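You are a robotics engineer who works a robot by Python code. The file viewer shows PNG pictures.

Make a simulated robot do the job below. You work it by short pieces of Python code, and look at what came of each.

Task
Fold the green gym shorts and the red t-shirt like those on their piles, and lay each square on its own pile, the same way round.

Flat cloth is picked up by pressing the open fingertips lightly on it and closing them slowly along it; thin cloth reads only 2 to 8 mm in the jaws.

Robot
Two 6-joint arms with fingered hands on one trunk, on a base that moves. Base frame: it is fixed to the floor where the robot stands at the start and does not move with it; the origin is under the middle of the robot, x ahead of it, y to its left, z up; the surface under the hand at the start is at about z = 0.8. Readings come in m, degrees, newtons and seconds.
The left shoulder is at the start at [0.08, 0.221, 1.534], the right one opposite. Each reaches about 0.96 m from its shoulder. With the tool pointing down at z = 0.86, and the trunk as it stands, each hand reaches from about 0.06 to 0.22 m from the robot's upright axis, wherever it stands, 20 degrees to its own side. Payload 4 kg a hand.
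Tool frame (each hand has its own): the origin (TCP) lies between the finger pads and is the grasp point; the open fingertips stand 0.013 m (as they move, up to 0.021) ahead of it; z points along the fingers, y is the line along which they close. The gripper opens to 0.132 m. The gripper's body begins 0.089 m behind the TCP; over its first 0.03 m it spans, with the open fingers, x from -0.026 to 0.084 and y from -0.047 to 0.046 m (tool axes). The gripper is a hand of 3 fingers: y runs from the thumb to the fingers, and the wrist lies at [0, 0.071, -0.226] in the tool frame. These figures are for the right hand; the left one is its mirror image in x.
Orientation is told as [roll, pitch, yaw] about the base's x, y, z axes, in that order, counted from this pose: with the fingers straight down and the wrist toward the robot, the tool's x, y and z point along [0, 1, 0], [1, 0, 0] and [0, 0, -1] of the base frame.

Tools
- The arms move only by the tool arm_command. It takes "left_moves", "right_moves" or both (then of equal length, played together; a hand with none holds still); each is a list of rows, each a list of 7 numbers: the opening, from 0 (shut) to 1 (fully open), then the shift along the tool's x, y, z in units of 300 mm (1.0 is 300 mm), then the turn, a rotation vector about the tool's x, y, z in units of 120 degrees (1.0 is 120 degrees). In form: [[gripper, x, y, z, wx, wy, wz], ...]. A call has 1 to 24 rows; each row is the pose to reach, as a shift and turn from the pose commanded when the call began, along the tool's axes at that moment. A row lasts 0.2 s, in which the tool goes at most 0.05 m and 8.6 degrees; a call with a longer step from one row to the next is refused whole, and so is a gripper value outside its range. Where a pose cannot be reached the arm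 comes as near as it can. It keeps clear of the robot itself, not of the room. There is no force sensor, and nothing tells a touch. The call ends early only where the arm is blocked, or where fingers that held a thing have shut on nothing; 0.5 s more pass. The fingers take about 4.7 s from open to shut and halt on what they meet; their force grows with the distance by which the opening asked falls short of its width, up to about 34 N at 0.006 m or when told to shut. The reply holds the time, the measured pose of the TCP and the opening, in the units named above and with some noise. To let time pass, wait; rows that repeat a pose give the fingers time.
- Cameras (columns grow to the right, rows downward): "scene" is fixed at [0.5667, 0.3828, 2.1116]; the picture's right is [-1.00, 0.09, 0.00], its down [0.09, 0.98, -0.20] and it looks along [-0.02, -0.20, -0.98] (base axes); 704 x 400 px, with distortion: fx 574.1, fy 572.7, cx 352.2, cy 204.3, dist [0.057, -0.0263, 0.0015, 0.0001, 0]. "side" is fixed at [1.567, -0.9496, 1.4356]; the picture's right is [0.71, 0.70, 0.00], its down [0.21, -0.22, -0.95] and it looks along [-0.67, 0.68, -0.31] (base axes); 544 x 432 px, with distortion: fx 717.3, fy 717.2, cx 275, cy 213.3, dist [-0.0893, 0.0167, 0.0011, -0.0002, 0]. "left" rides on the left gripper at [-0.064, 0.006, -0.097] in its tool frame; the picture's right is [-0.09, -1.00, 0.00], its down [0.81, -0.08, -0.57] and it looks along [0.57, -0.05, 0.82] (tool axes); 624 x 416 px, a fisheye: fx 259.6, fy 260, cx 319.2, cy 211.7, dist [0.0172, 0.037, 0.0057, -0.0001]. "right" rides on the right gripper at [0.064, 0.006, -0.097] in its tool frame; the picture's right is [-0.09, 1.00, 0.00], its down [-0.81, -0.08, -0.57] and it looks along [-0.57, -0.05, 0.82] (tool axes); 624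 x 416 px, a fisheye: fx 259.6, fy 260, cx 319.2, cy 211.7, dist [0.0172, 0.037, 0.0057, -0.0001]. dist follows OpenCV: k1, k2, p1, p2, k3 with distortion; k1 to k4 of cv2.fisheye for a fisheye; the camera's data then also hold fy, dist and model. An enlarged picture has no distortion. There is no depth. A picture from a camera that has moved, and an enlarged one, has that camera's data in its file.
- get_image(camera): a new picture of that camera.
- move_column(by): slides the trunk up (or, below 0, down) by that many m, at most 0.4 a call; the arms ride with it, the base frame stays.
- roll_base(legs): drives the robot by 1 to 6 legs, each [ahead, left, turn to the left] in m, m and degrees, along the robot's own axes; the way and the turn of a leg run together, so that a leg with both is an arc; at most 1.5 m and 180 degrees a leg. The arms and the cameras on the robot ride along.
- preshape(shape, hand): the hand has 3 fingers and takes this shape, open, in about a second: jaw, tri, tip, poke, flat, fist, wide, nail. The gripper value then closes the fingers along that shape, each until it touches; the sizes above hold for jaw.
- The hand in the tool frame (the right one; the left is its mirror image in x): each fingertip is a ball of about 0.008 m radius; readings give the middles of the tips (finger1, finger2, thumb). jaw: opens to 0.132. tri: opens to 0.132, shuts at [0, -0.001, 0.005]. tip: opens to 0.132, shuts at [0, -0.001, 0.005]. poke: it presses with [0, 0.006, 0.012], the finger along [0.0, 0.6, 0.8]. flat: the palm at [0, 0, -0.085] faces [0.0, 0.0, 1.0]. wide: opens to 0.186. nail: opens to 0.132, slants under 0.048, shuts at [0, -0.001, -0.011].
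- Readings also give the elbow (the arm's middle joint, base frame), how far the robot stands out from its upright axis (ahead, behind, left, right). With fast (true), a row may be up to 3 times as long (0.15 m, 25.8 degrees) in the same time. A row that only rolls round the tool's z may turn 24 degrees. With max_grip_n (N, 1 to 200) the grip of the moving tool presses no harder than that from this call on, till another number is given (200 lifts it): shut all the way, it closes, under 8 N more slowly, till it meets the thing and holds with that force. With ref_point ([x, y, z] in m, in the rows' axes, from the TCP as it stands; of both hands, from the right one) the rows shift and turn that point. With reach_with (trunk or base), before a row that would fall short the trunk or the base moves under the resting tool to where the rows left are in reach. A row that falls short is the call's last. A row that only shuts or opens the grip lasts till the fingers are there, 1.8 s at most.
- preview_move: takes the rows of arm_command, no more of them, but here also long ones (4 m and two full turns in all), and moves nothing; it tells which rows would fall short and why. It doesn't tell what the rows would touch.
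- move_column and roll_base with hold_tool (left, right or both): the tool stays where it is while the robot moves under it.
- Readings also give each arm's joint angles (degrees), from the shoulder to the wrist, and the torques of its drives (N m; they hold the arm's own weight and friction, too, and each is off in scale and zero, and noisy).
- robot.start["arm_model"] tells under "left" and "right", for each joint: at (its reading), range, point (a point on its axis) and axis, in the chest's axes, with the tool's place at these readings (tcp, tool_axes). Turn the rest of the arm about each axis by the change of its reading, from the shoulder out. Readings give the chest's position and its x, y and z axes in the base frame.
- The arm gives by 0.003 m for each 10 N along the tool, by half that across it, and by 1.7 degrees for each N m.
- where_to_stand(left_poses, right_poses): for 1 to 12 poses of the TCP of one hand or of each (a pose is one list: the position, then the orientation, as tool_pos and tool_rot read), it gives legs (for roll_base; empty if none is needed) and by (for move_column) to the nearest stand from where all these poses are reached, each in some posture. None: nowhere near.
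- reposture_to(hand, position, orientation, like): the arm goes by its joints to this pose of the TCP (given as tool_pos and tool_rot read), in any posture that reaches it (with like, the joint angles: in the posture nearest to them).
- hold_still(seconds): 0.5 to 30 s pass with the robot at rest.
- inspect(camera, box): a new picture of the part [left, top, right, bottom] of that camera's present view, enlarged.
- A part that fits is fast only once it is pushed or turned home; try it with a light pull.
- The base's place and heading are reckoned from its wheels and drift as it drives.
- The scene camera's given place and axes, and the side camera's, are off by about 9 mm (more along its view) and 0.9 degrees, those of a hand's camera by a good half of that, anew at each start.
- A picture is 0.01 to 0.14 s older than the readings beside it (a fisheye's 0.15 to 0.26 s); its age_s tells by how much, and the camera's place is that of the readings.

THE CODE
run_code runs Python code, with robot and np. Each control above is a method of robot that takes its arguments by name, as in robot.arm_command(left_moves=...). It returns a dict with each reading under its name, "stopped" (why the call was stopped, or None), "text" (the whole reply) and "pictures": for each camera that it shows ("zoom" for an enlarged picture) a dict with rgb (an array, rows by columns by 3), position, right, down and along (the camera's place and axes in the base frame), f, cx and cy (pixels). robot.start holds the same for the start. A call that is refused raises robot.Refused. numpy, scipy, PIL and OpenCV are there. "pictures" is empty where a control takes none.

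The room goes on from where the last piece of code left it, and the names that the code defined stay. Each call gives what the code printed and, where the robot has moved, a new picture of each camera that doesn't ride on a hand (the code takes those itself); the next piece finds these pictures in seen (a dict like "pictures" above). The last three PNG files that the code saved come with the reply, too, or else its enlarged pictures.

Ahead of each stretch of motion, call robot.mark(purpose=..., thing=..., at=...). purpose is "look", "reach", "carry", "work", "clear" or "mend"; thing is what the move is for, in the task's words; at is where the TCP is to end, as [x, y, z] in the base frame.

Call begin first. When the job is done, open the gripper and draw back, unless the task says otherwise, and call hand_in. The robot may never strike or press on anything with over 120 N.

Request:
begin()

```text
The code runs in /workdir/runs/start0.
time: 0.0
left_tool_pos: [0.729, 0.2212, 1.0295]
left_tool_rot: [0.0, -28.7, 0.1]
left_opening: 0.132
left_shape: jaw
left_fingertips: [[-0.0121, 0.0743, 0.0049], [0.0128, 0.0742, 0.0053], [0.0003, -0.075, 0.0047]]
left_joint angles: [0.0, 36.5, 0.0, 61.3, 0.0, -108.9, 0.0]
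left_joint torques: [0.98, 18.73, 0.78, 6.47, 0.22, -0.19, 0.19]
left_elbow: [0.334, 0.221, 1.255]
right_tool_pos: [0.6766, -0.174, 1.0271]
right_tool_rot: [0.0, 0.2, 0.0]
right_opening: 0.132
right_shape: jaw
right_fingertips: [[0.0124, 0.0732, 0.0043], [-0.012, 0.0741, 0.0051], [0.0002, -0.0749, 0.0043]]
right_joint angles: [-4.0, 59.6, 0.0, 16.0, 2.9, -115.5, 4.3]
right_joint torques: [-3.83, 19.25, 1.74, 4.02, -0.24, -0.78, 0.52]
right_elbow: [0.422, -0.197, 1.377]
trunk travel left (down, up): [-0.787, 0.053]
robot x, y, heading: [-0.0018, 0.0021, 0.2]
stands out: [0.81, 0.29, 0.29, 0.3]
chest position: [0.0061, 0.0002, 1.534]
chest axes: [[1.0, 0.0, -0.0039], [0.0, 1.0, -0.0001], [0.0039, 0.0001, 1.0]]
at 0 s; pictures: scene, side
```

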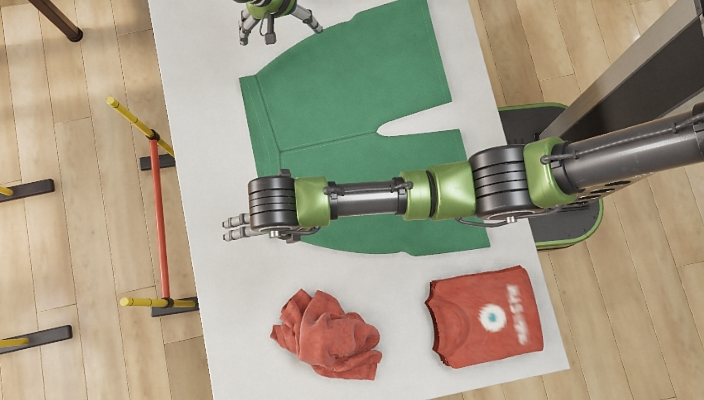

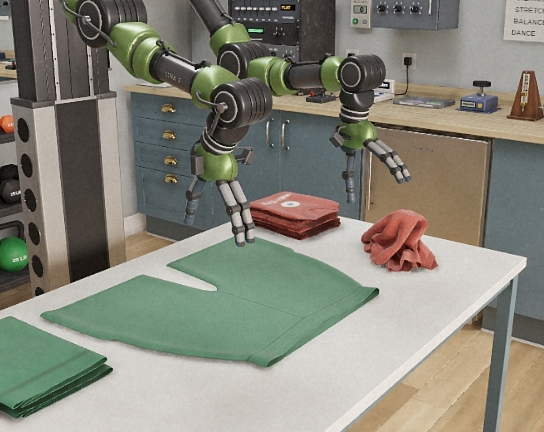

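```python
import json
from PIL import Image
print(robot.start.keys())
print(robot.start['arm_model'])
def save(p,name,scale=1):
    im=Image.fromarray(np.asarray(p['rgb']).astype(np.uint8))
    if scale!=1: im=im.resize((int(im.width*scale),int(im.height*scale)),Image.LANCZOS)
    im.save(name)
for k,v in robot.start['pictures'].items():
    print(k,{a:b for a,b in v.items() if a!='rgb'})
r=robot.inspect(camera='scene',box=[400,240,580,390]); save(r['pictures']['zoom'],'a.png'); print({a:b for a,b in r['pictures']['zoom'].items() if a!='rgb'}, r['pictures']['zoom']['rgb'].shape)
r=robot.inspect(camera='scene',box=[250,270,400,400]); save(r['pictures']['zoom'],'b.png')
r=robot.inspect(camera='side',box=[0,290,150,432]); save(r['pictures']['zoom'],'c.png')
```

```text
dict_keys(['stopped', 'text', 'time', 'left_tool_pos', 'left_tool_rot', 'left_opening', 'left_shape', 'left_fingertips', 'left_joint angles', 'left_joint torques', 'left_elbow', 'right_tool_pos', 'right_tool_rot', 'right_opening', 'right_shape', 'right_fingertips', 'right_joint angles', 'right_joint torques', 'right_elbow', 'trunk travel left (down, up)', 'robot x, y, heading', 'stands out', 'chest position', 'chest axes', 'pictures', 'arm_model'])
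{'left': {'at': [0.03, 36.53, 0.0, 61.27, 0.03, -108.89, 0.04], 'range': [[-107.0, 107.0], [-66.0, 124.0], [0.0, 0.0], [2.0, 147.0], [-164.0, 164.0], [-115.0, 115.0], [-172.0, 172.0]], 'point': [[0.0735, 0.2206, 0.1041], [0.0739, 0.2206, 0.0005], [0.1413, 0.2207, -0.0897], [0.3288, 0.2208, -0.2773], [0.4424, 0.2208, -0.2995], [0.6727, 0.2209, -0.2671], [0.6595, 0.2209, -0.3358]], 'axis': [[-0.0039, -0.0001, 1.0], [0.0004, -1.0, -0.0001], [0.0, 0.0, 0.0], [0.0004, -1.0, -0.0001], [-0.9902, -0.0004, -0.1397], [0.0004, -1.0, 0.0004], [0.1884, 0.0005, 0.9821]], 'slides': [False, False, False, False, False, False, False], 'tcp': [0.7208, 0.2209, -0.4985], 'tool_axes': [[-0.0011, 1.0, -0.0003], [0.8734, 0.0011, 0.4869], [0.4869, 0.0003, -0.8734]]}, 'right': {'at': [-4.01, 59.62, 0.0, 16.01, 2.88, -115.47, 4.27], 'range': [[-107.0, 107.0], [-66.0, 124.0], [0.0, 0.0], [2.0, 147.0], [-164.0, 164.0], [-115.0, 115.0], [-172.0, 172.0]], 'point': [[0.0735, -0.2211, 0.104], [0.0739, -0.2211, 0.0004], [0.171, -0.2143, -0.0561], [0.4164, -0.1971, -0.1551], [0.513, -0.1903, -0.2187], [0.738, -0.1745, -0.2755], [0.6933, -0.1745, -0.3294]], 'axis': [[0.0039, 0.0001, -1.0], [0.0699, -0.9976, 0.0001], [0.0, 0.0, 0.0], [0.0699, -0.9976, 0.0001], [0.9673, 0.0678, -0.2444], [0.0576, -0.9972, -0.0486], [-0.6389, 0.0006, -0.7693]], 'slides': [False, False, False, False, False, False, False], 'tcp': [0.6684, -0.1743, -0.5015], 'tool_axes': [[-0.0003, 1.0, 0.001], [1.0, 0.0003, 0.0051], [0.0051, 0.001, -1.0]]}}
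scene {'position': array([0.5667, 0.3828, 2.1116]), 'right': array([-0.9956,  0.0935,  0.    ]), 'down': array([ 0.0916,  0.9759, -0.1981]), 'along': array([-0.0185, -0.1972, -0.9802]), 'f': 574.1, 'cx': 352.2, 'cy': 204.3, 'fy': 572.7, 'dist': array([ 0.057 , -0.0263,  0.0015,  0.0001,  0.    ]), 'model': 'radial', 'age_s': 0.102}
right {'position': array([ 0.6835, -0.1107,  1.123 ]), 'right': array([ 0.9957, -0.092 , -0.002 ]), 'down': array([-0.0742, -0.8151,  0.5745]), 'along': array([-0.0545, -0.572 , -0.8184]), 'f': 259.6, 'cx': 319.2, 'cy': 211.7, 'fy': 260.0, 'dist': array([ 0.0172,  0.037 ,  0.0057, -0.0001]), 'model': 'fisheye', 'age_s': 0.235}
left {'position': array([0.6872, 0.1581, 1.1163]), 'right': array([-0.873 , -0.0942, -0.4785]), 'down': array([-0.3441,  0.8144,  0.4673]), 'along': array([ 0.3456,  0.5726, -0.7434]), 'f': 259.6, 'cx': 319.2, 'cy': 211.7, 'fy': 260.0, 'dist': array([ 0.0172,  0.037 ,  0.0057, -0.0001]), 'model': 'fisheye', 'age_s': 0.211}
side {'position': array([ 1.567 , -0.9496,  1.4356]), 'right': array([0.7146, 0.6996, 0.    ]), 'down': array([ 0.2147, -0.2193, -0.9517]), 'along': array([-0.6658,  0.6801, -0.3069]), 'f': 717.3, 'cx': 275.0, 'cy': 213.3, 'fy': 717.2, 'dist': array([-0.0893,  0.0167,  0.0011, -0.0002,  0.    ]), 'model': 'radial', 'age_s': 0.101}
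{'position': array([0.5667, 0.3828, 2.1116]), 'right': array([-0.9956,  0.0935,  0.    ]), 'down': array([ 0.0916,  0.9759, -0.1981]), 'along': array([-0.0185, -0.1972, -0.9802]), 'f': 1524.5, 'cx': -11.1, 'cy': -93.9, 'age_s': 0.102} (397, 704, 3)
at 0 s; pictures: a.png, b.png, c.png
```

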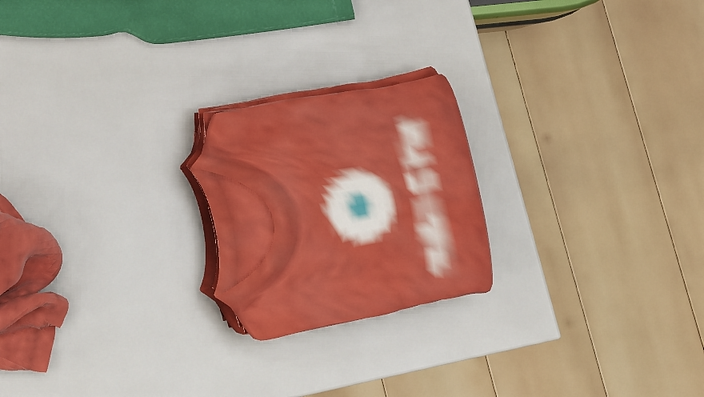

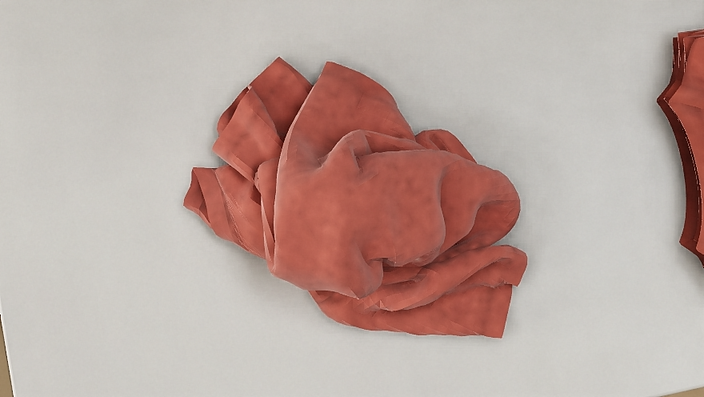

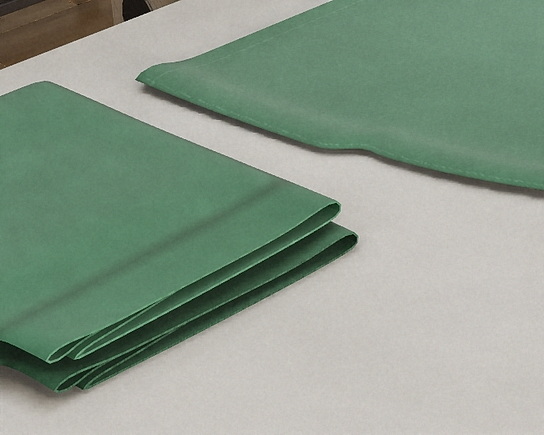

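```python
for c in ['left','right']:
    r=robot.get_image(camera=c); save(r['pictures'][c],c+'.png',2)
r=robot.inspect(camera='side',box=[240,170,450,290]); save(r['pictures']['zoom'],'c.png',2)
```

```text
at 0 s; pictures: left.png, right.png, c.png
```

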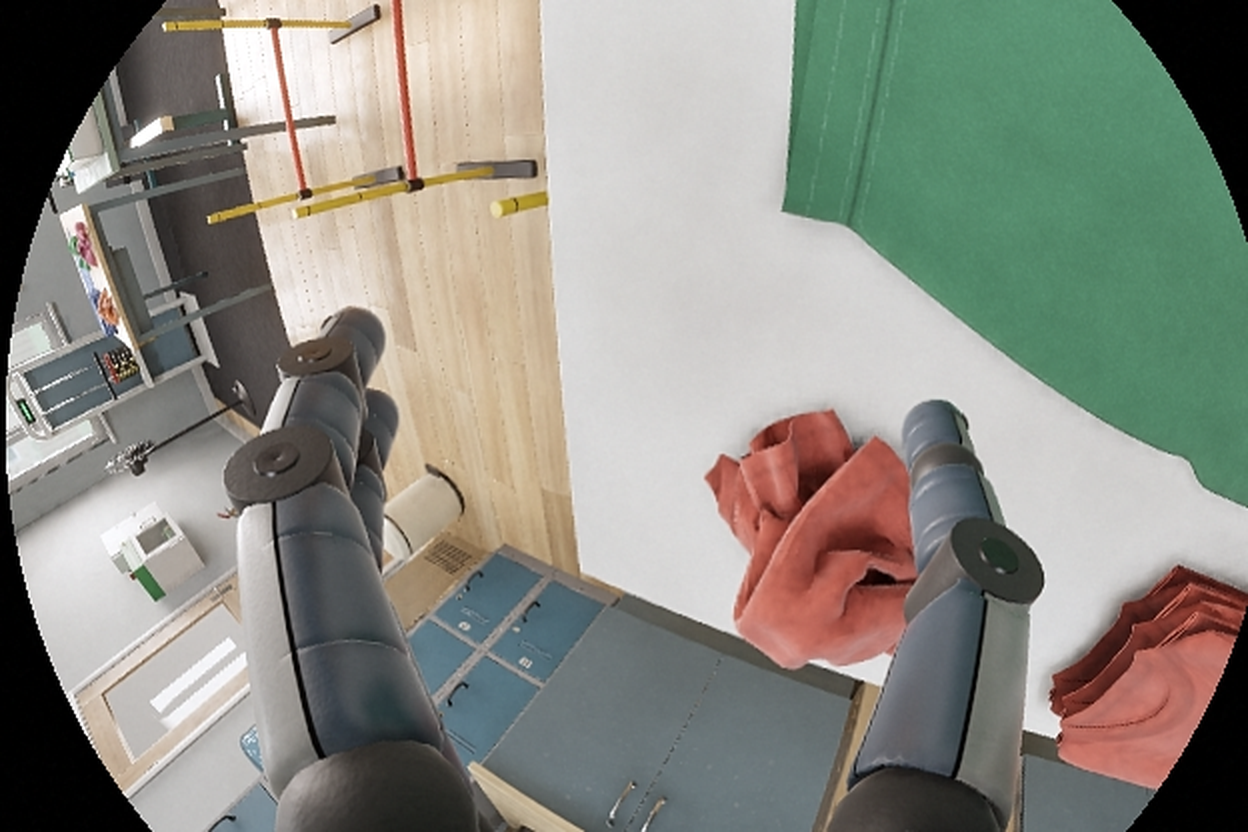

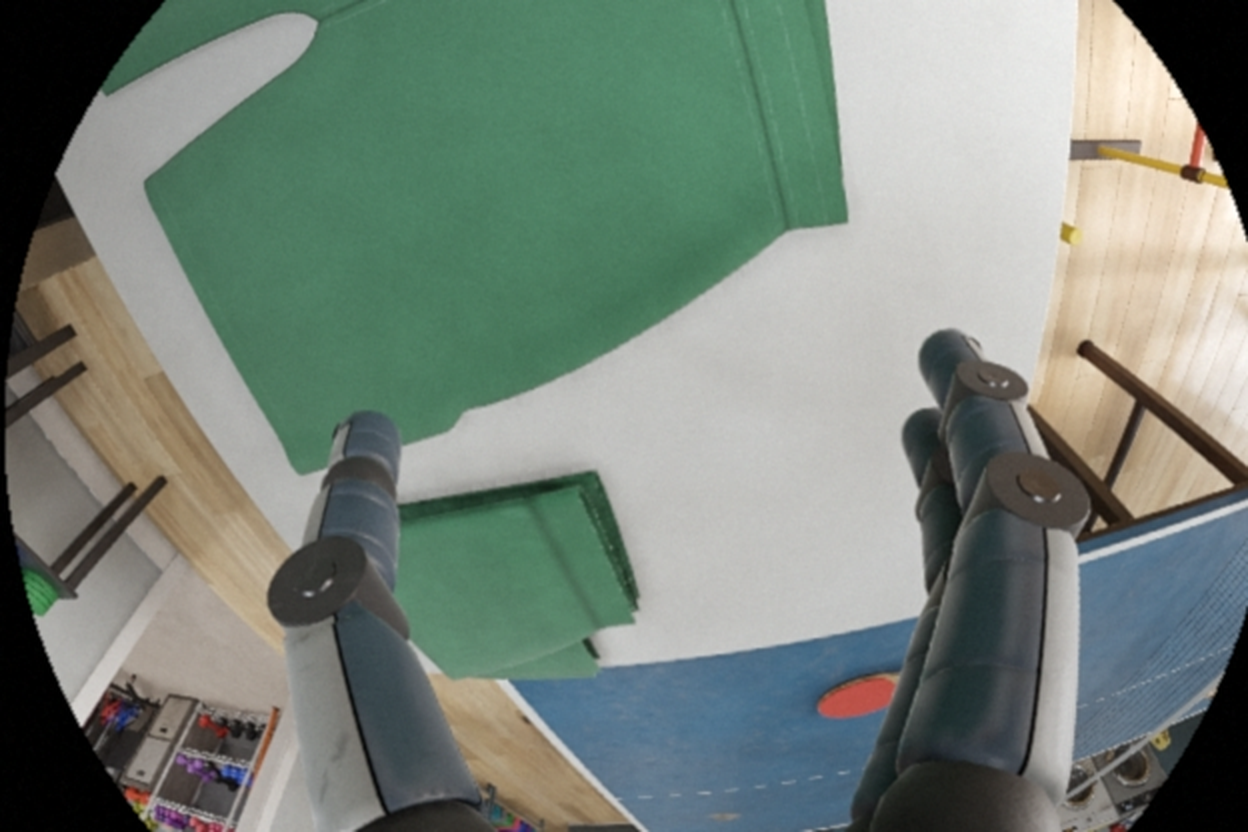

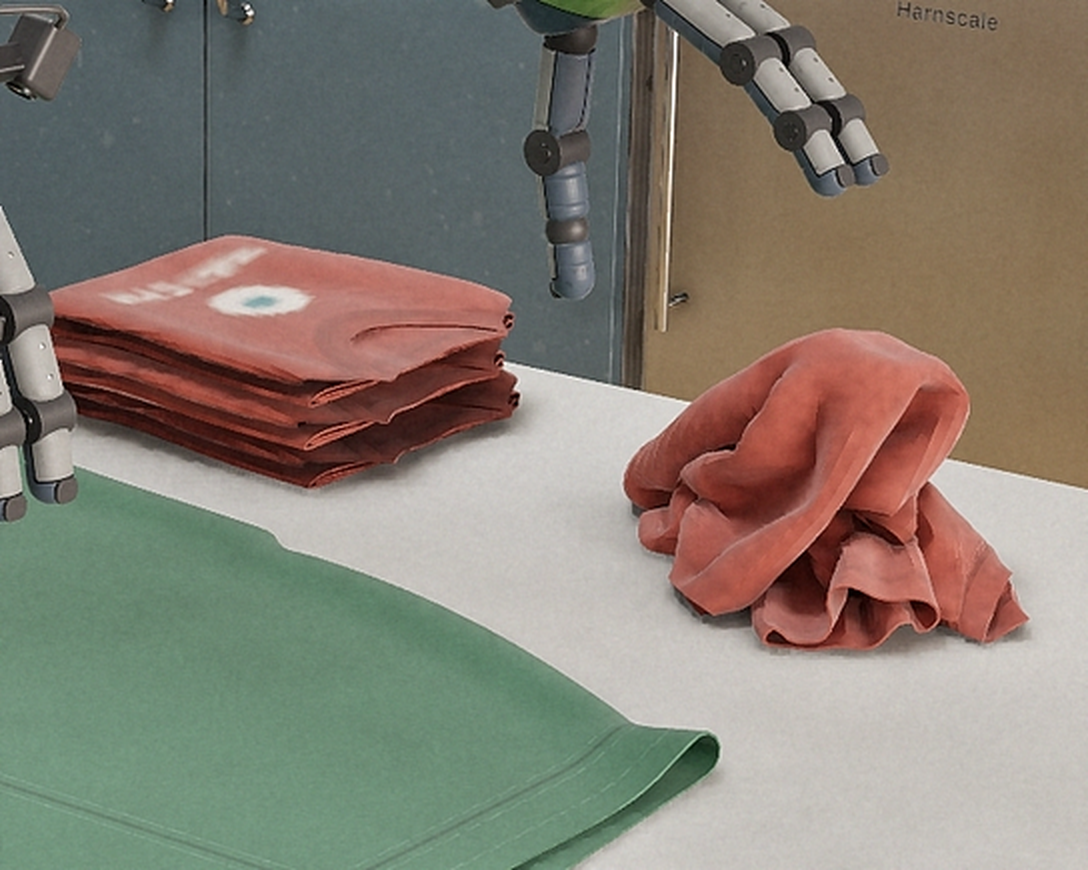

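```python
import cv2
from scipy.spatial.transform import Rotation as Rot
from PIL import ImageDraw
def proj(p,P):
    P=np.asarray(P,float); sh=P.shape[:-1]; d=P.reshape(-1,3)-np.array(p['position'])
    x=d@np.array(p['right']);y=d@np.array(p['down']);z=d@np.array(p['along'])
    f=p['f'];fy=p.get('fy',f)
    m=p.get('model')
    if m=='fisheye':
        r=np.hypot(x,y);th=np.arctan2(r,z);k=p['dist']
        td=th*(1+k[0]*th**2+k[1]*th**4+k[2]*th**6+k[3]*th**8)
        u=td*x/np.maximum(r,1e-9);v=td*y/np.maximum(r,1e-9)
    else:
        u=x/np.maximum(z,1e-6);v=y/np.maximum(z,1e-6)
        if m is not None:
            k1,k2,p1,p2,k3=p['dist'];r2=np.minimum(u*u+v*v,1.5);s=1+k1*r2+k2*r2**2+k3*r2**3
            u,v=u*s+2*p1*u*v+p2*(r2+2*u*u),v*s+p1*(r2+2*v*v)+2*p2*u*v
    return np.stack([u*f+p['cx'],v*fy+p['cy']],-1).reshape(sh+(2,))
def ray(p,uv):
    f=p['f'];fy=p.get('fy',f);m=p.get('model')
    K=np.array([[f,0,p['cx']],[0,fy,p['cy']],[0,0,1.]])
    if m=='fisheye':
        u=(uv[0]-p['cx'])/f;v=(uv[1]-p['cy'])/fy;td=np.hypot(u,v);k=p['dist'];th=td
        for i in range(30):
            g=th*(1+k[0]*th**2+k[1]*th**4+k[2]*th**6+k[3]*th**8)-td
            dg=1+3*k[0]*th**2+5*k[1]*th**4+7*k[2]*th**6+9*k[3]*th**8
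            th-=g/dg
        c=np.array([np.sin(th)*u/max(td,1e-9),np.sin(th)*v/max(td,1e-9),np.cos(th)])
    else:
        q=cv2.undistortPoints(np.array([[uv]],float),K,np.array(p['dist']) if m else None)[0,0]
        c=np.array([q[0],q[1],1.])
    d=c[0]*np.array(p['right'])+c[1]*np.array(p['down'])+c[2]*np.array(p['along'])
    return np.array(p['position']),d/np.linalg.norm(d)
def onz(p,uv,z=0.8):
    o,d=ray(p,uv);return o+d*(z-o[2])/d[2]
def tri(*pairs):
    A=np.zeros((3,3));b=np.zeros(3);rs=[ray(p,uv) for p,uv in pairs]
    for o,d in rs:
        M=np.eye(3)-np.outer(d,d);A+=M;b+=M@o
    X=np.linalg.solve(A,b)
    return X,[round(float(np.linalg.norm(np.cross(X-o,d))),4) for o,d in rs]
def ortho(p,xr=(0.2,1.05),yr=(-0.75,0.75),z=0.8,res=0.00125,grid=0.05):
    # up = +x, left = +y
    xs=np.arange(xr[1],xr[0],-res);ys=np.arange(yr[1],yr[0],-res)
    X,Y=np.meshgrid(xs,ys,indexing='ij')
    uv=proj(p,np.stack([X,Y,np.full_like(X,z)],-1)).astype(np.float32)
    im=cv2.remap(np.asarray(p['rgb']).astype(np.uint8),uv[...,0],uv[...,1],cv2.INTER_CUBIC)
    im=Image.fromarray(im);d=ImageDraw.Draw(im,'RGBA')
    if grid:
        for gx in np.arange(np.ceil(xr[0]/grid)*grid,xr[1],grid):
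            v=(xr[1]-gx)/res;d.line([(0,v),(im.width,v)],fill=(0,0,255,50));d.text((2,v),'%.2f'%gx,fill=(0,0,255,255))
        for gy in np.arange(np.ceil(yr[0]/grid)*grid,yr[1],grid):
            u=(yr[1]-gy)/res;d.line([(u,0),(u,im.height)],fill=(0,0,255,50));d.text((u+1,2),'%.2f'%gy,fill=(0,0,255,255))
    return im
P0={c:robot.get_image(camera=c)['pictures'][c] for c in ['scene','side','left','right']}
ortho(P0['scene']).save('a.png');ortho(P0['side']).save('b.png');ortho(P0['right']).save('c.png')
```

```text
at 0 s; pictures: a.png, b.png, c.png
```

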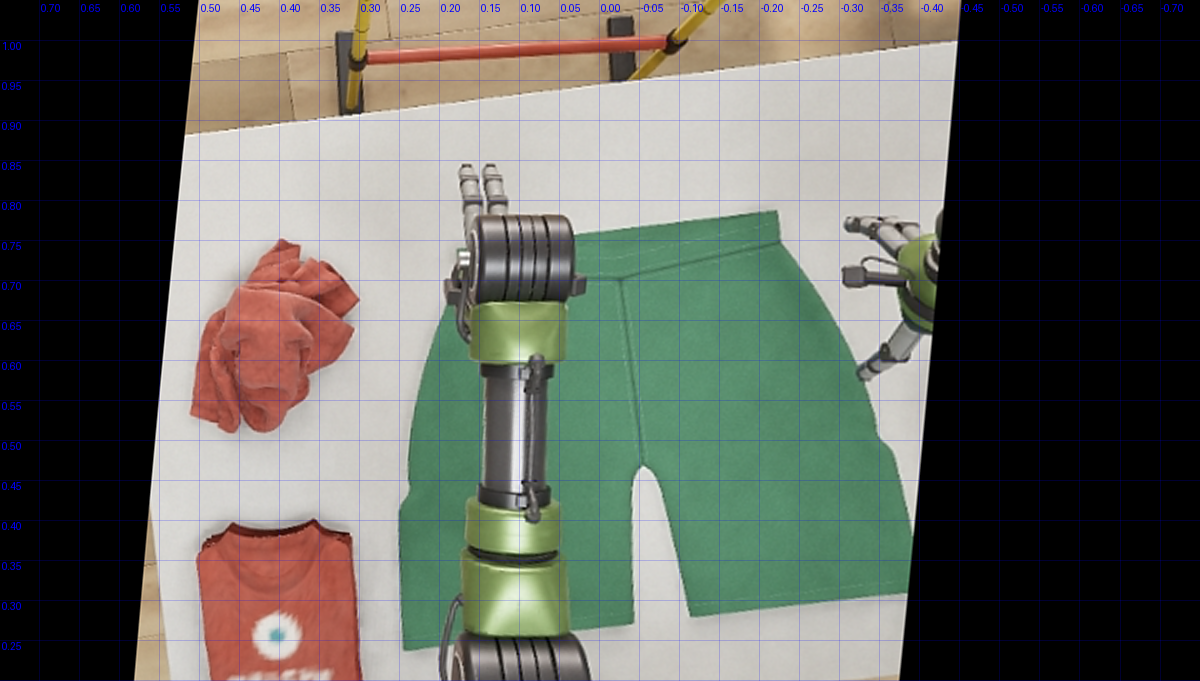

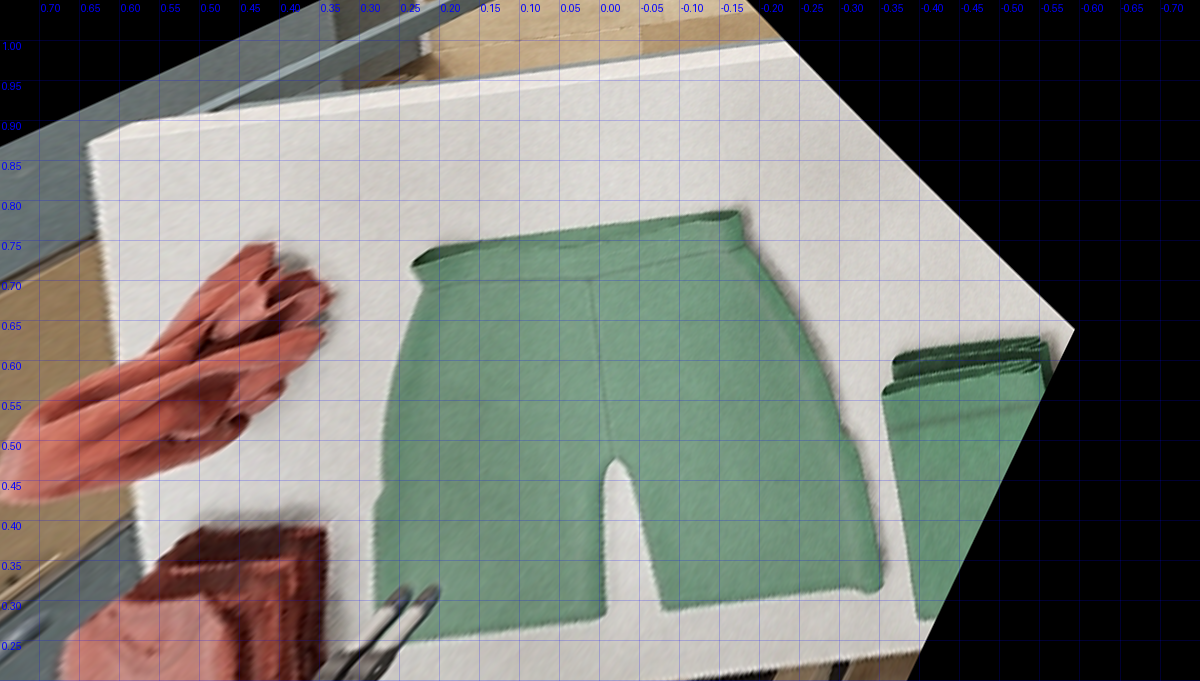

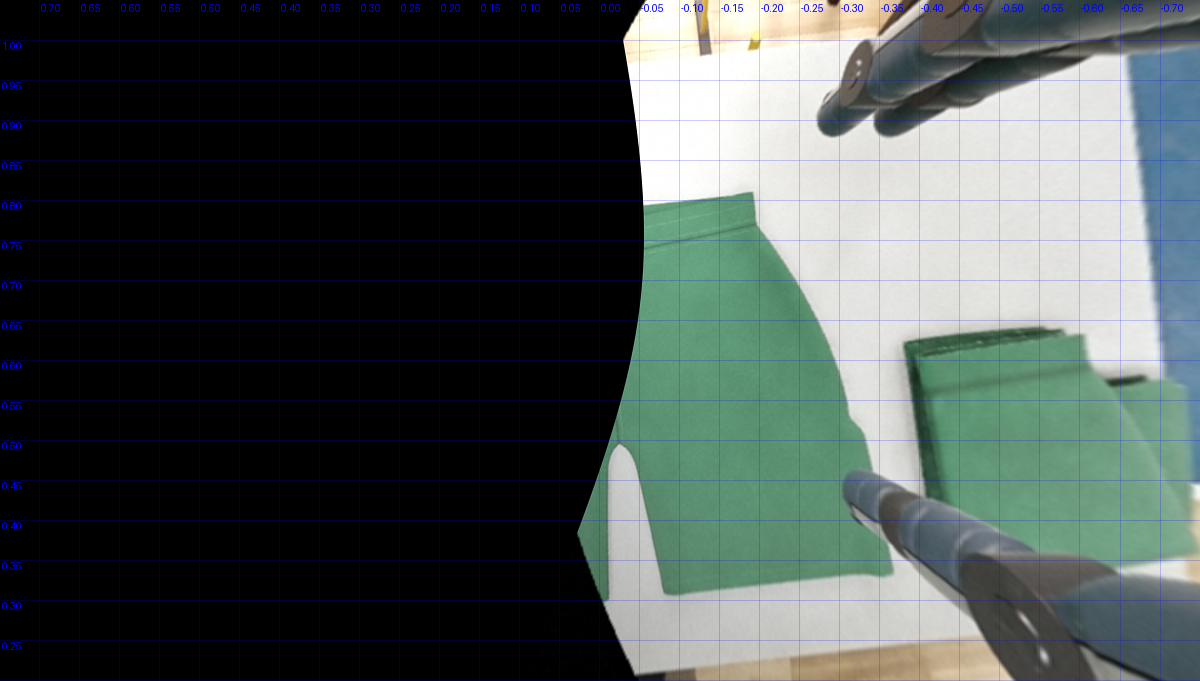

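```python
R0=np.array([[0,1,0],[1,0,0],[0,0,-1.]]).T
def Rm(rpy): return Rot.from_euler('xyz',rpy,degrees=True).as_matrix()@R0
def rpy(R): return Rot.from_matrix(R@R0.T).as_euler('xyz',degrees=True)
S=robot.start
def tips(S,h):
    return np.array(S[h+'_tool_pos'])+np.array(S[h+'_fingertips'])@Rm(S[h+'_tool_rot']).T
TL,TR=tips(S,'left'),tips(S,'right');print(TL,TR)
def zoom(cam,box):
    return robot.inspect(camera=cam,box=[int(b) for b in box])['pictures']['zoom']
def annot(p,pts,scale=1,grid=50):
    im=Image.fromarray(np.asarray(p['rgb']).astype(np.uint8))
    if scale!=1: im=im.resize((int(im.width*scale),int(im.height*scale)),Image.LANCZOS)
    d=ImageDraw.Draw(im,'RGBA')
    if grid:
        for u in range(0,p['rgb'].shape[1],grid):
            d.line([((u+.5)*scale,0),((u+.5)*scale,im.height)],fill=(0,0,255,45));d.text(((u+.5)*scale+2,2),str(u),fill=(0,0,255,255))
        for v in range(0,p['rgb'].shape[0],grid):
            d.line([(0,(v+.5)*scale),(im.width,(v+.5)*scale)],fill=(0,0,255,45));d.text((2,(v+.5)*scale+2),str(v),fill=(0,0,255,255))
    if pts is not None and len(pts):
        for i,(u,v) in enumerate(proj(p,np.array(pts))):
            u=(u+.5)*scale;v=(v+.5)*scale
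            d.ellipse([u-3,v-3,u+3,v+3],outline=(255,0,255,255));d.text((u+5,v),str(i),fill=(255,0,255,255))
    return im
Z1=zoom('scene',[210,0,350,90]);Z2=zoom('scene',[200,190,320,260]);Z3=zoom('side',[170,130,430,260])
allt=np.vstack([TL,TR])
annot(Z1,allt,2).save('a.png');annot(Z2,allt,2).save('b.png');annot(Z3,allt,2.5).save('c.png')
for Z in (Z1,Z2,Z3): print(proj(Z,allt).round(1))
```

```text
[[0.79654607 0.20921787 1.06088259]
 [0.79660699 0.23411802 1.06048371]
 [0.66547066 0.22138912 0.98936065]] [[ 0.74978454 -0.1616      1.02254451]
 [ 0.75068175 -0.186       1.02174137]
 [ 0.60168545 -0.1738      1.02306148]]
[[  82.5 1045.1]
 [  85.5 1104.4]
 [ 415.  1067.7]
 [ 164.3  253.7]
 [ 159.8  205.9]
 [ 482.3  201. ]]
[[ 121.1  264.3]
 [ 124.9  340. ]
 [ 545.9  293.2]
 [ 225.5 -746.8]
 [ 219.8 -807.9]
 [ 631.9 -814.1]]
[[493.6 189.7]
 [508.6 185.2]
 [389.7 231.1]
 [178.7 311.6]
 [157.5 320.3]
 [ 49.8 273.6]]
at 0 s; pictures: a.png, b.png, c.png
```

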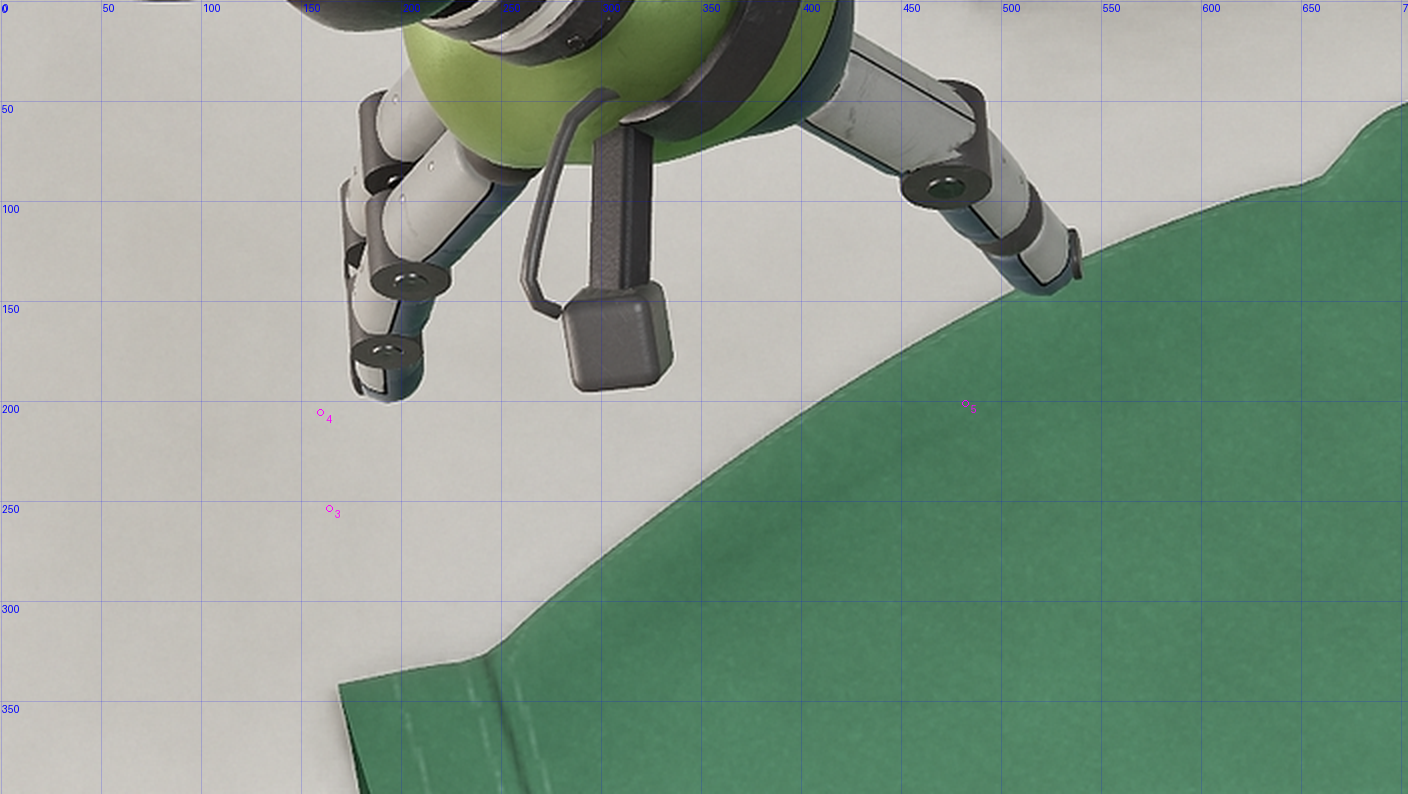

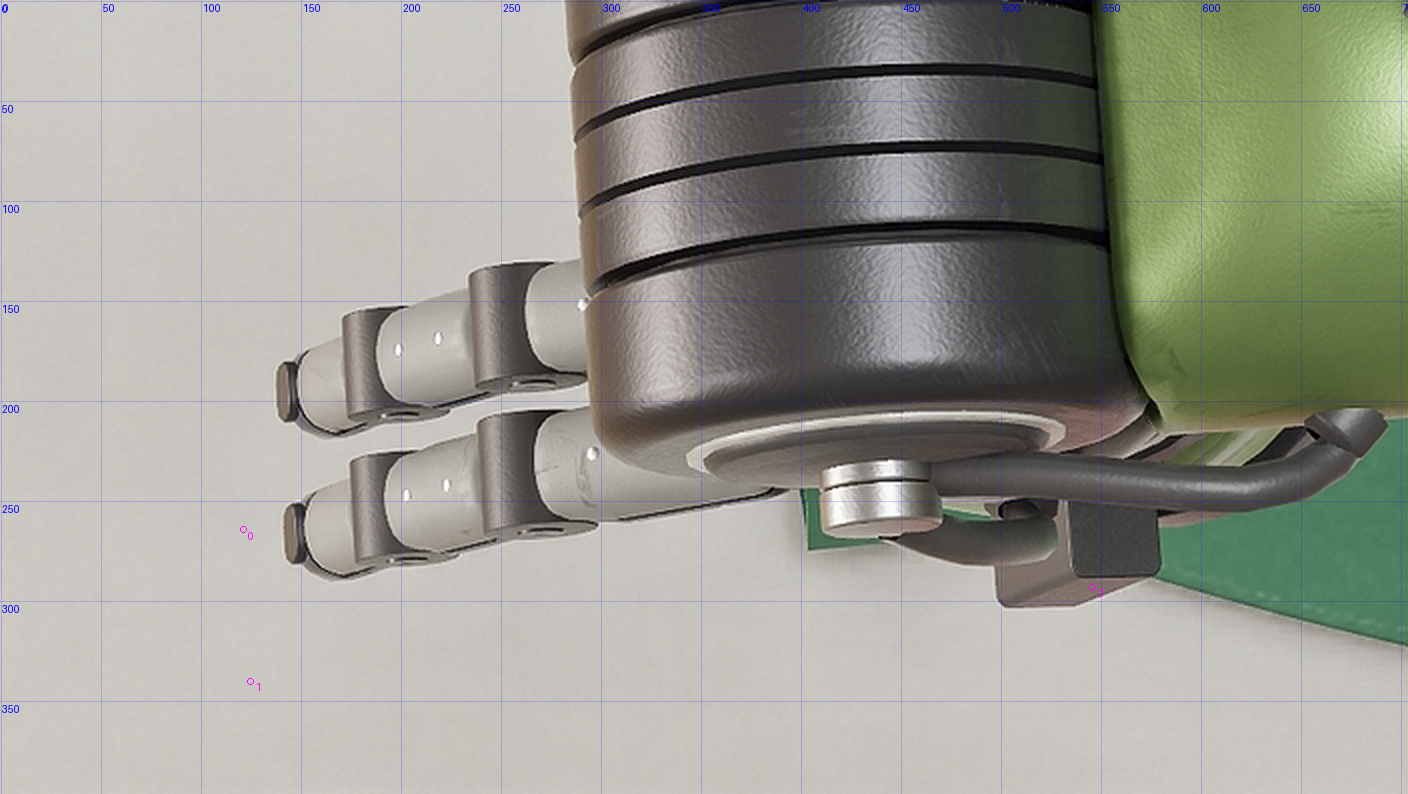

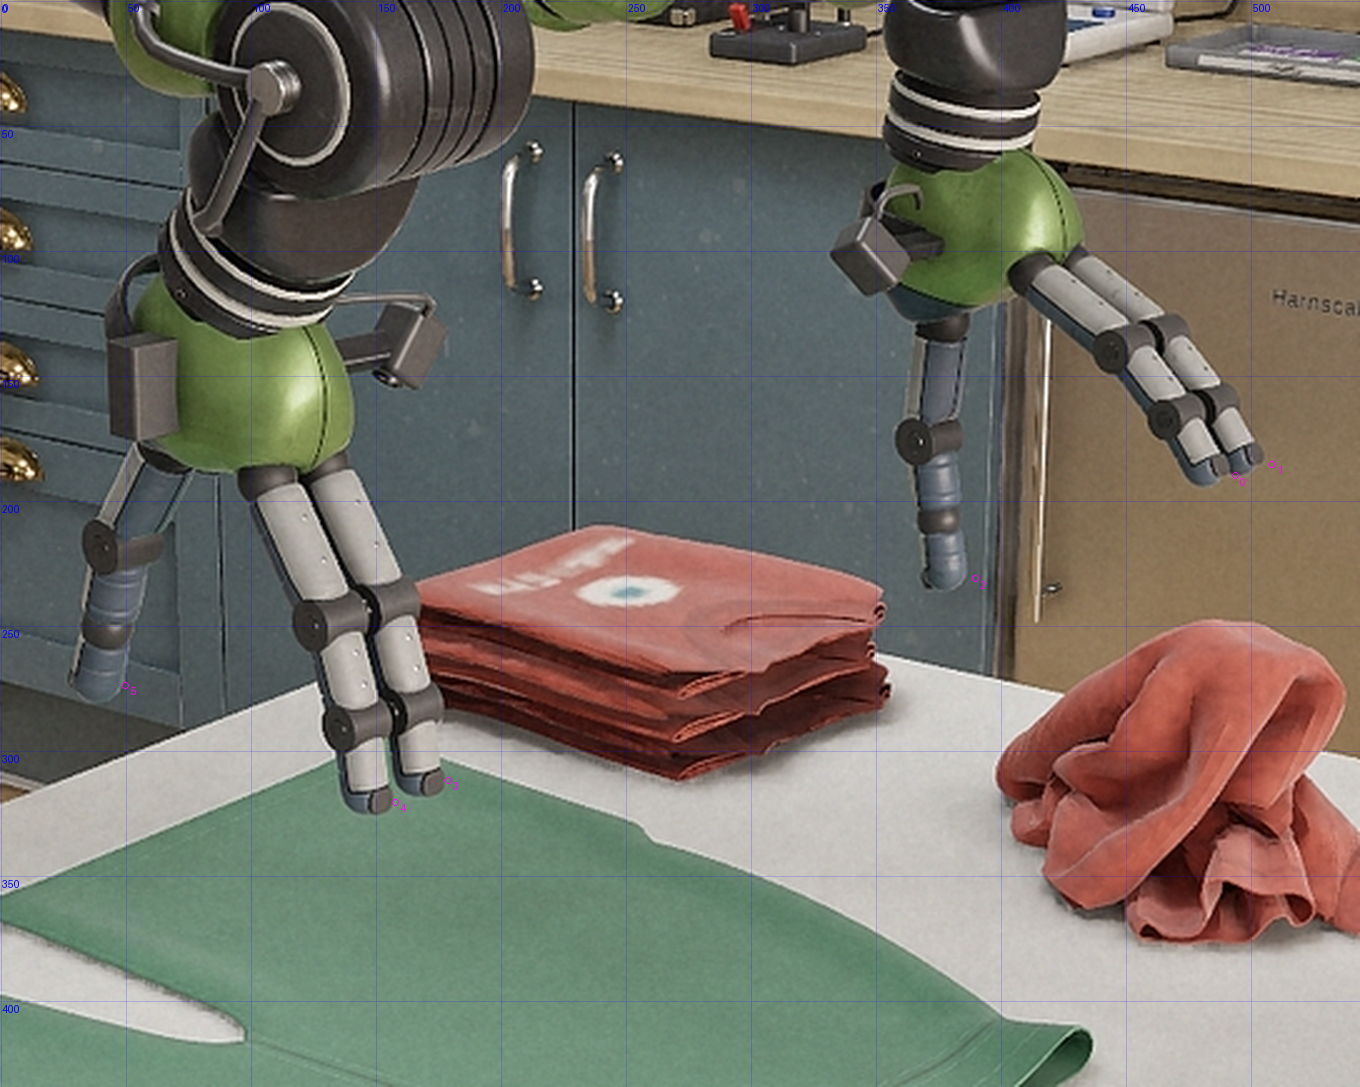

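```python
Z4=zoom('scene',[330,0,580,140]);Z5=zoom('side',[30,250,300,400]);Z6=zoom('side',[230,220,544,400])
annot(Z4,None,2).save('a.png');annot(Z5,None,2.5).save('b.png');annot(Z6,None,2.5).save('c.png')
```

```text
at 0 s; pictures: a.png, b.png, c.png
```

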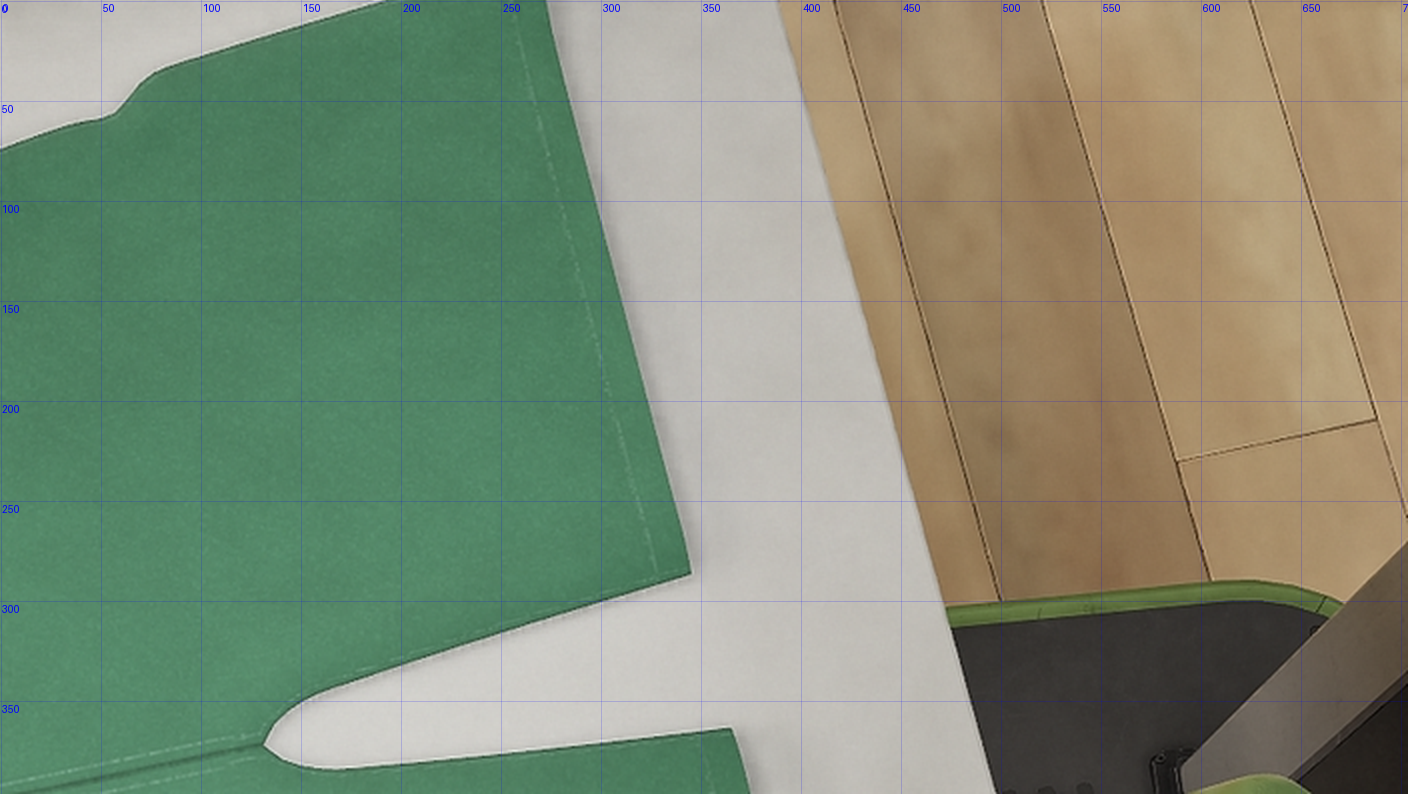

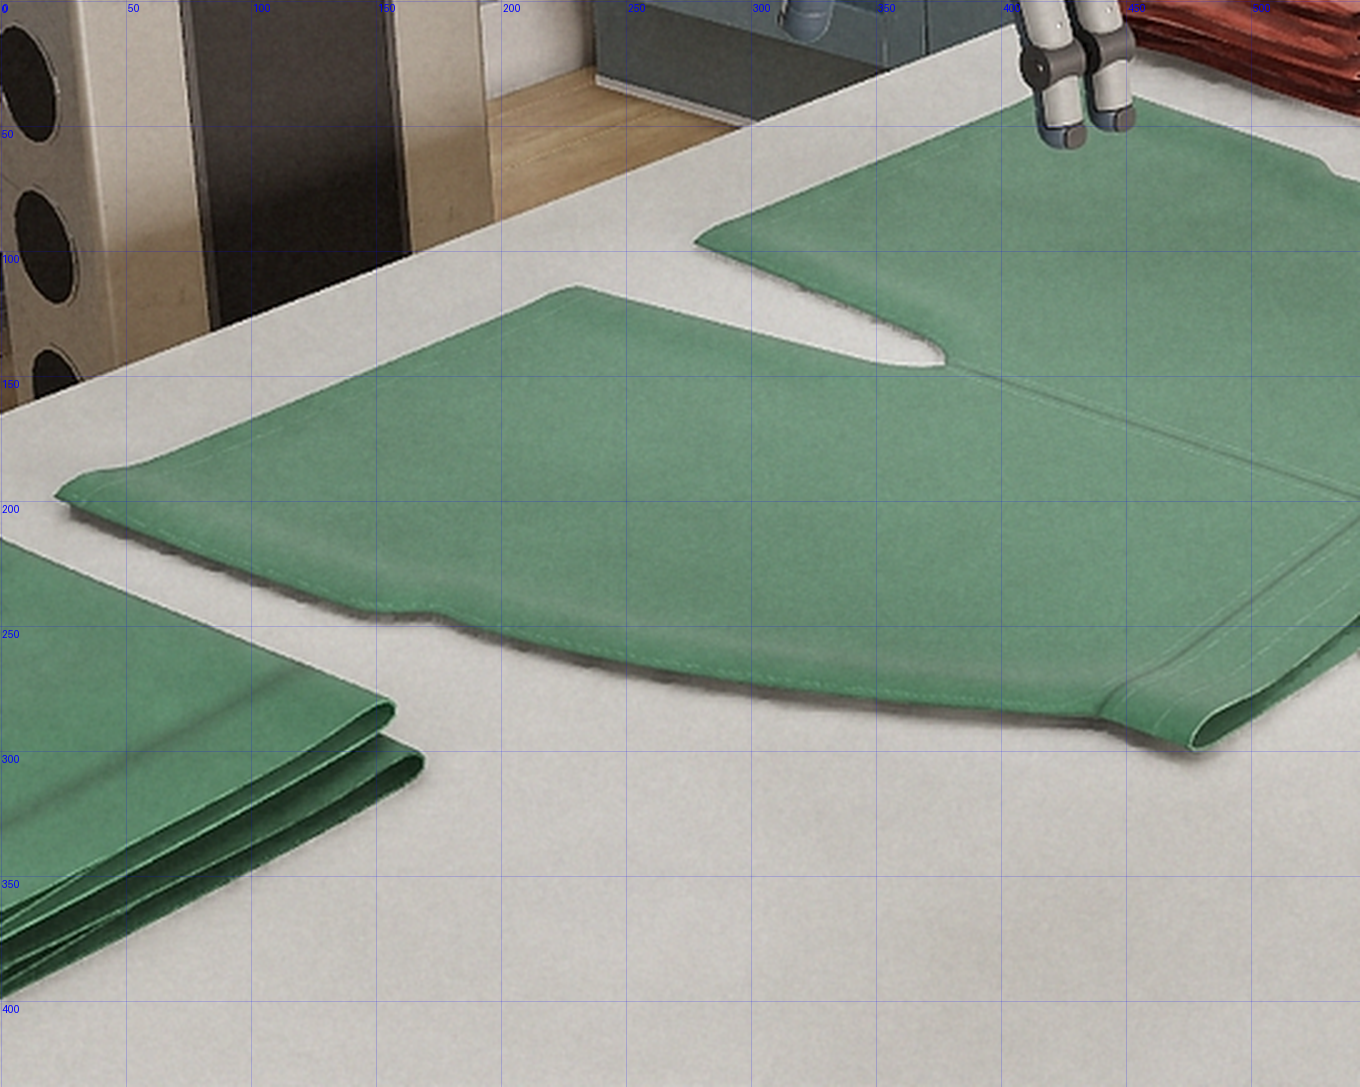

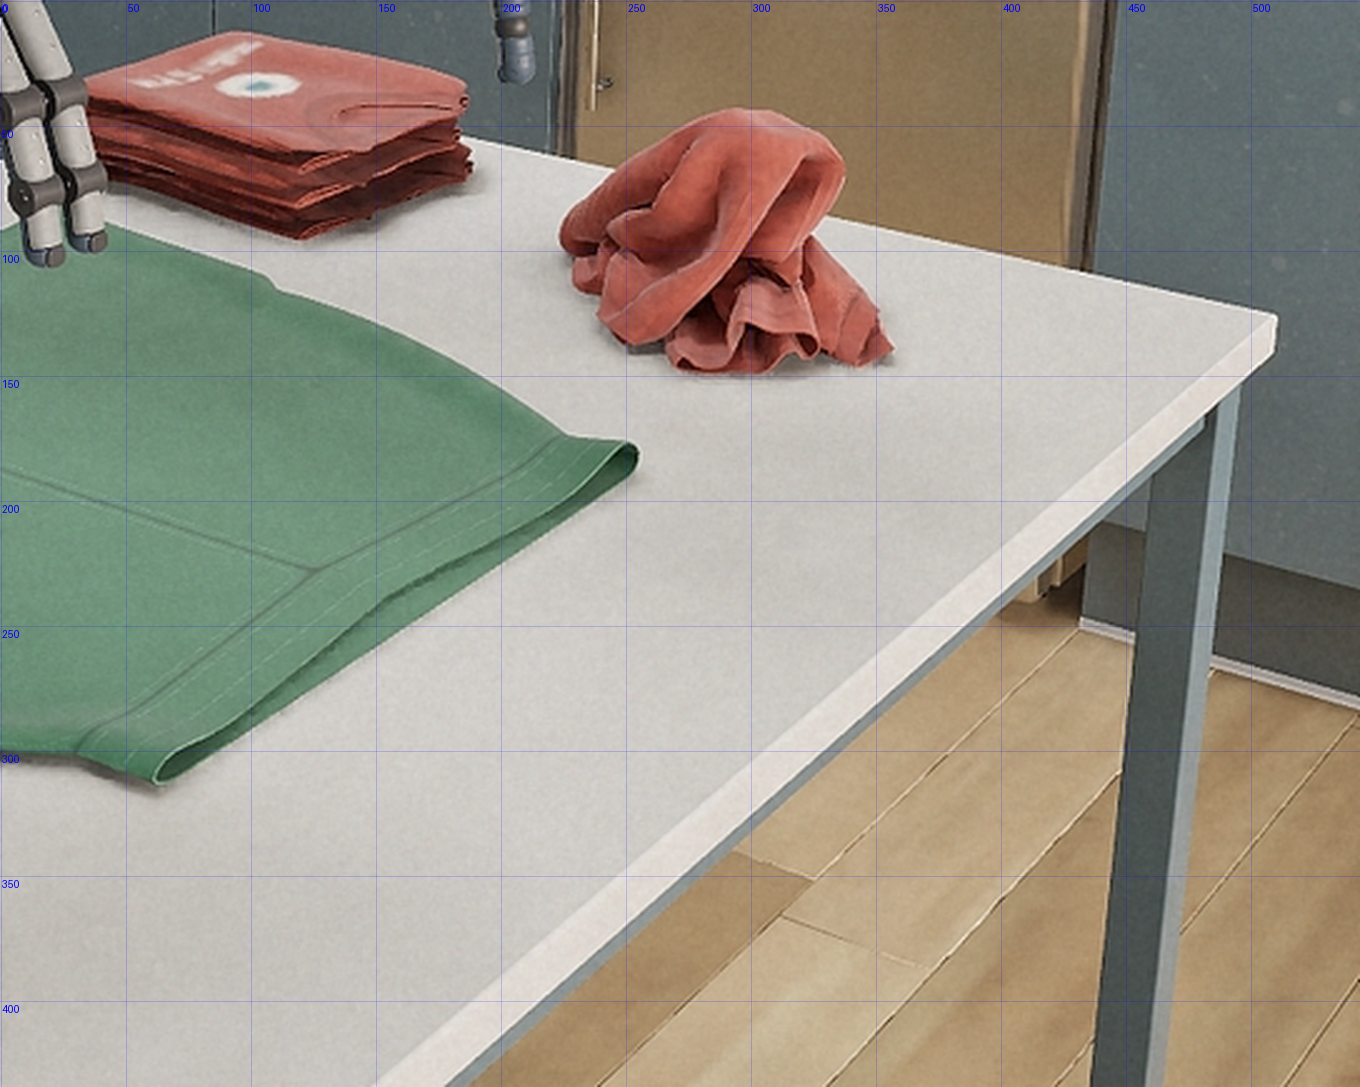

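```python
Z7=zoom('scene',[380,215,620,390])
annot(Z7,None,2).save('a.png');annot(P0['left'],TL,2.5).save('b.png');annot(P0['right'],TR,2.5).save('c.png')
```

```text
at 0 s; pictures: a.png, b.png, c.png
```

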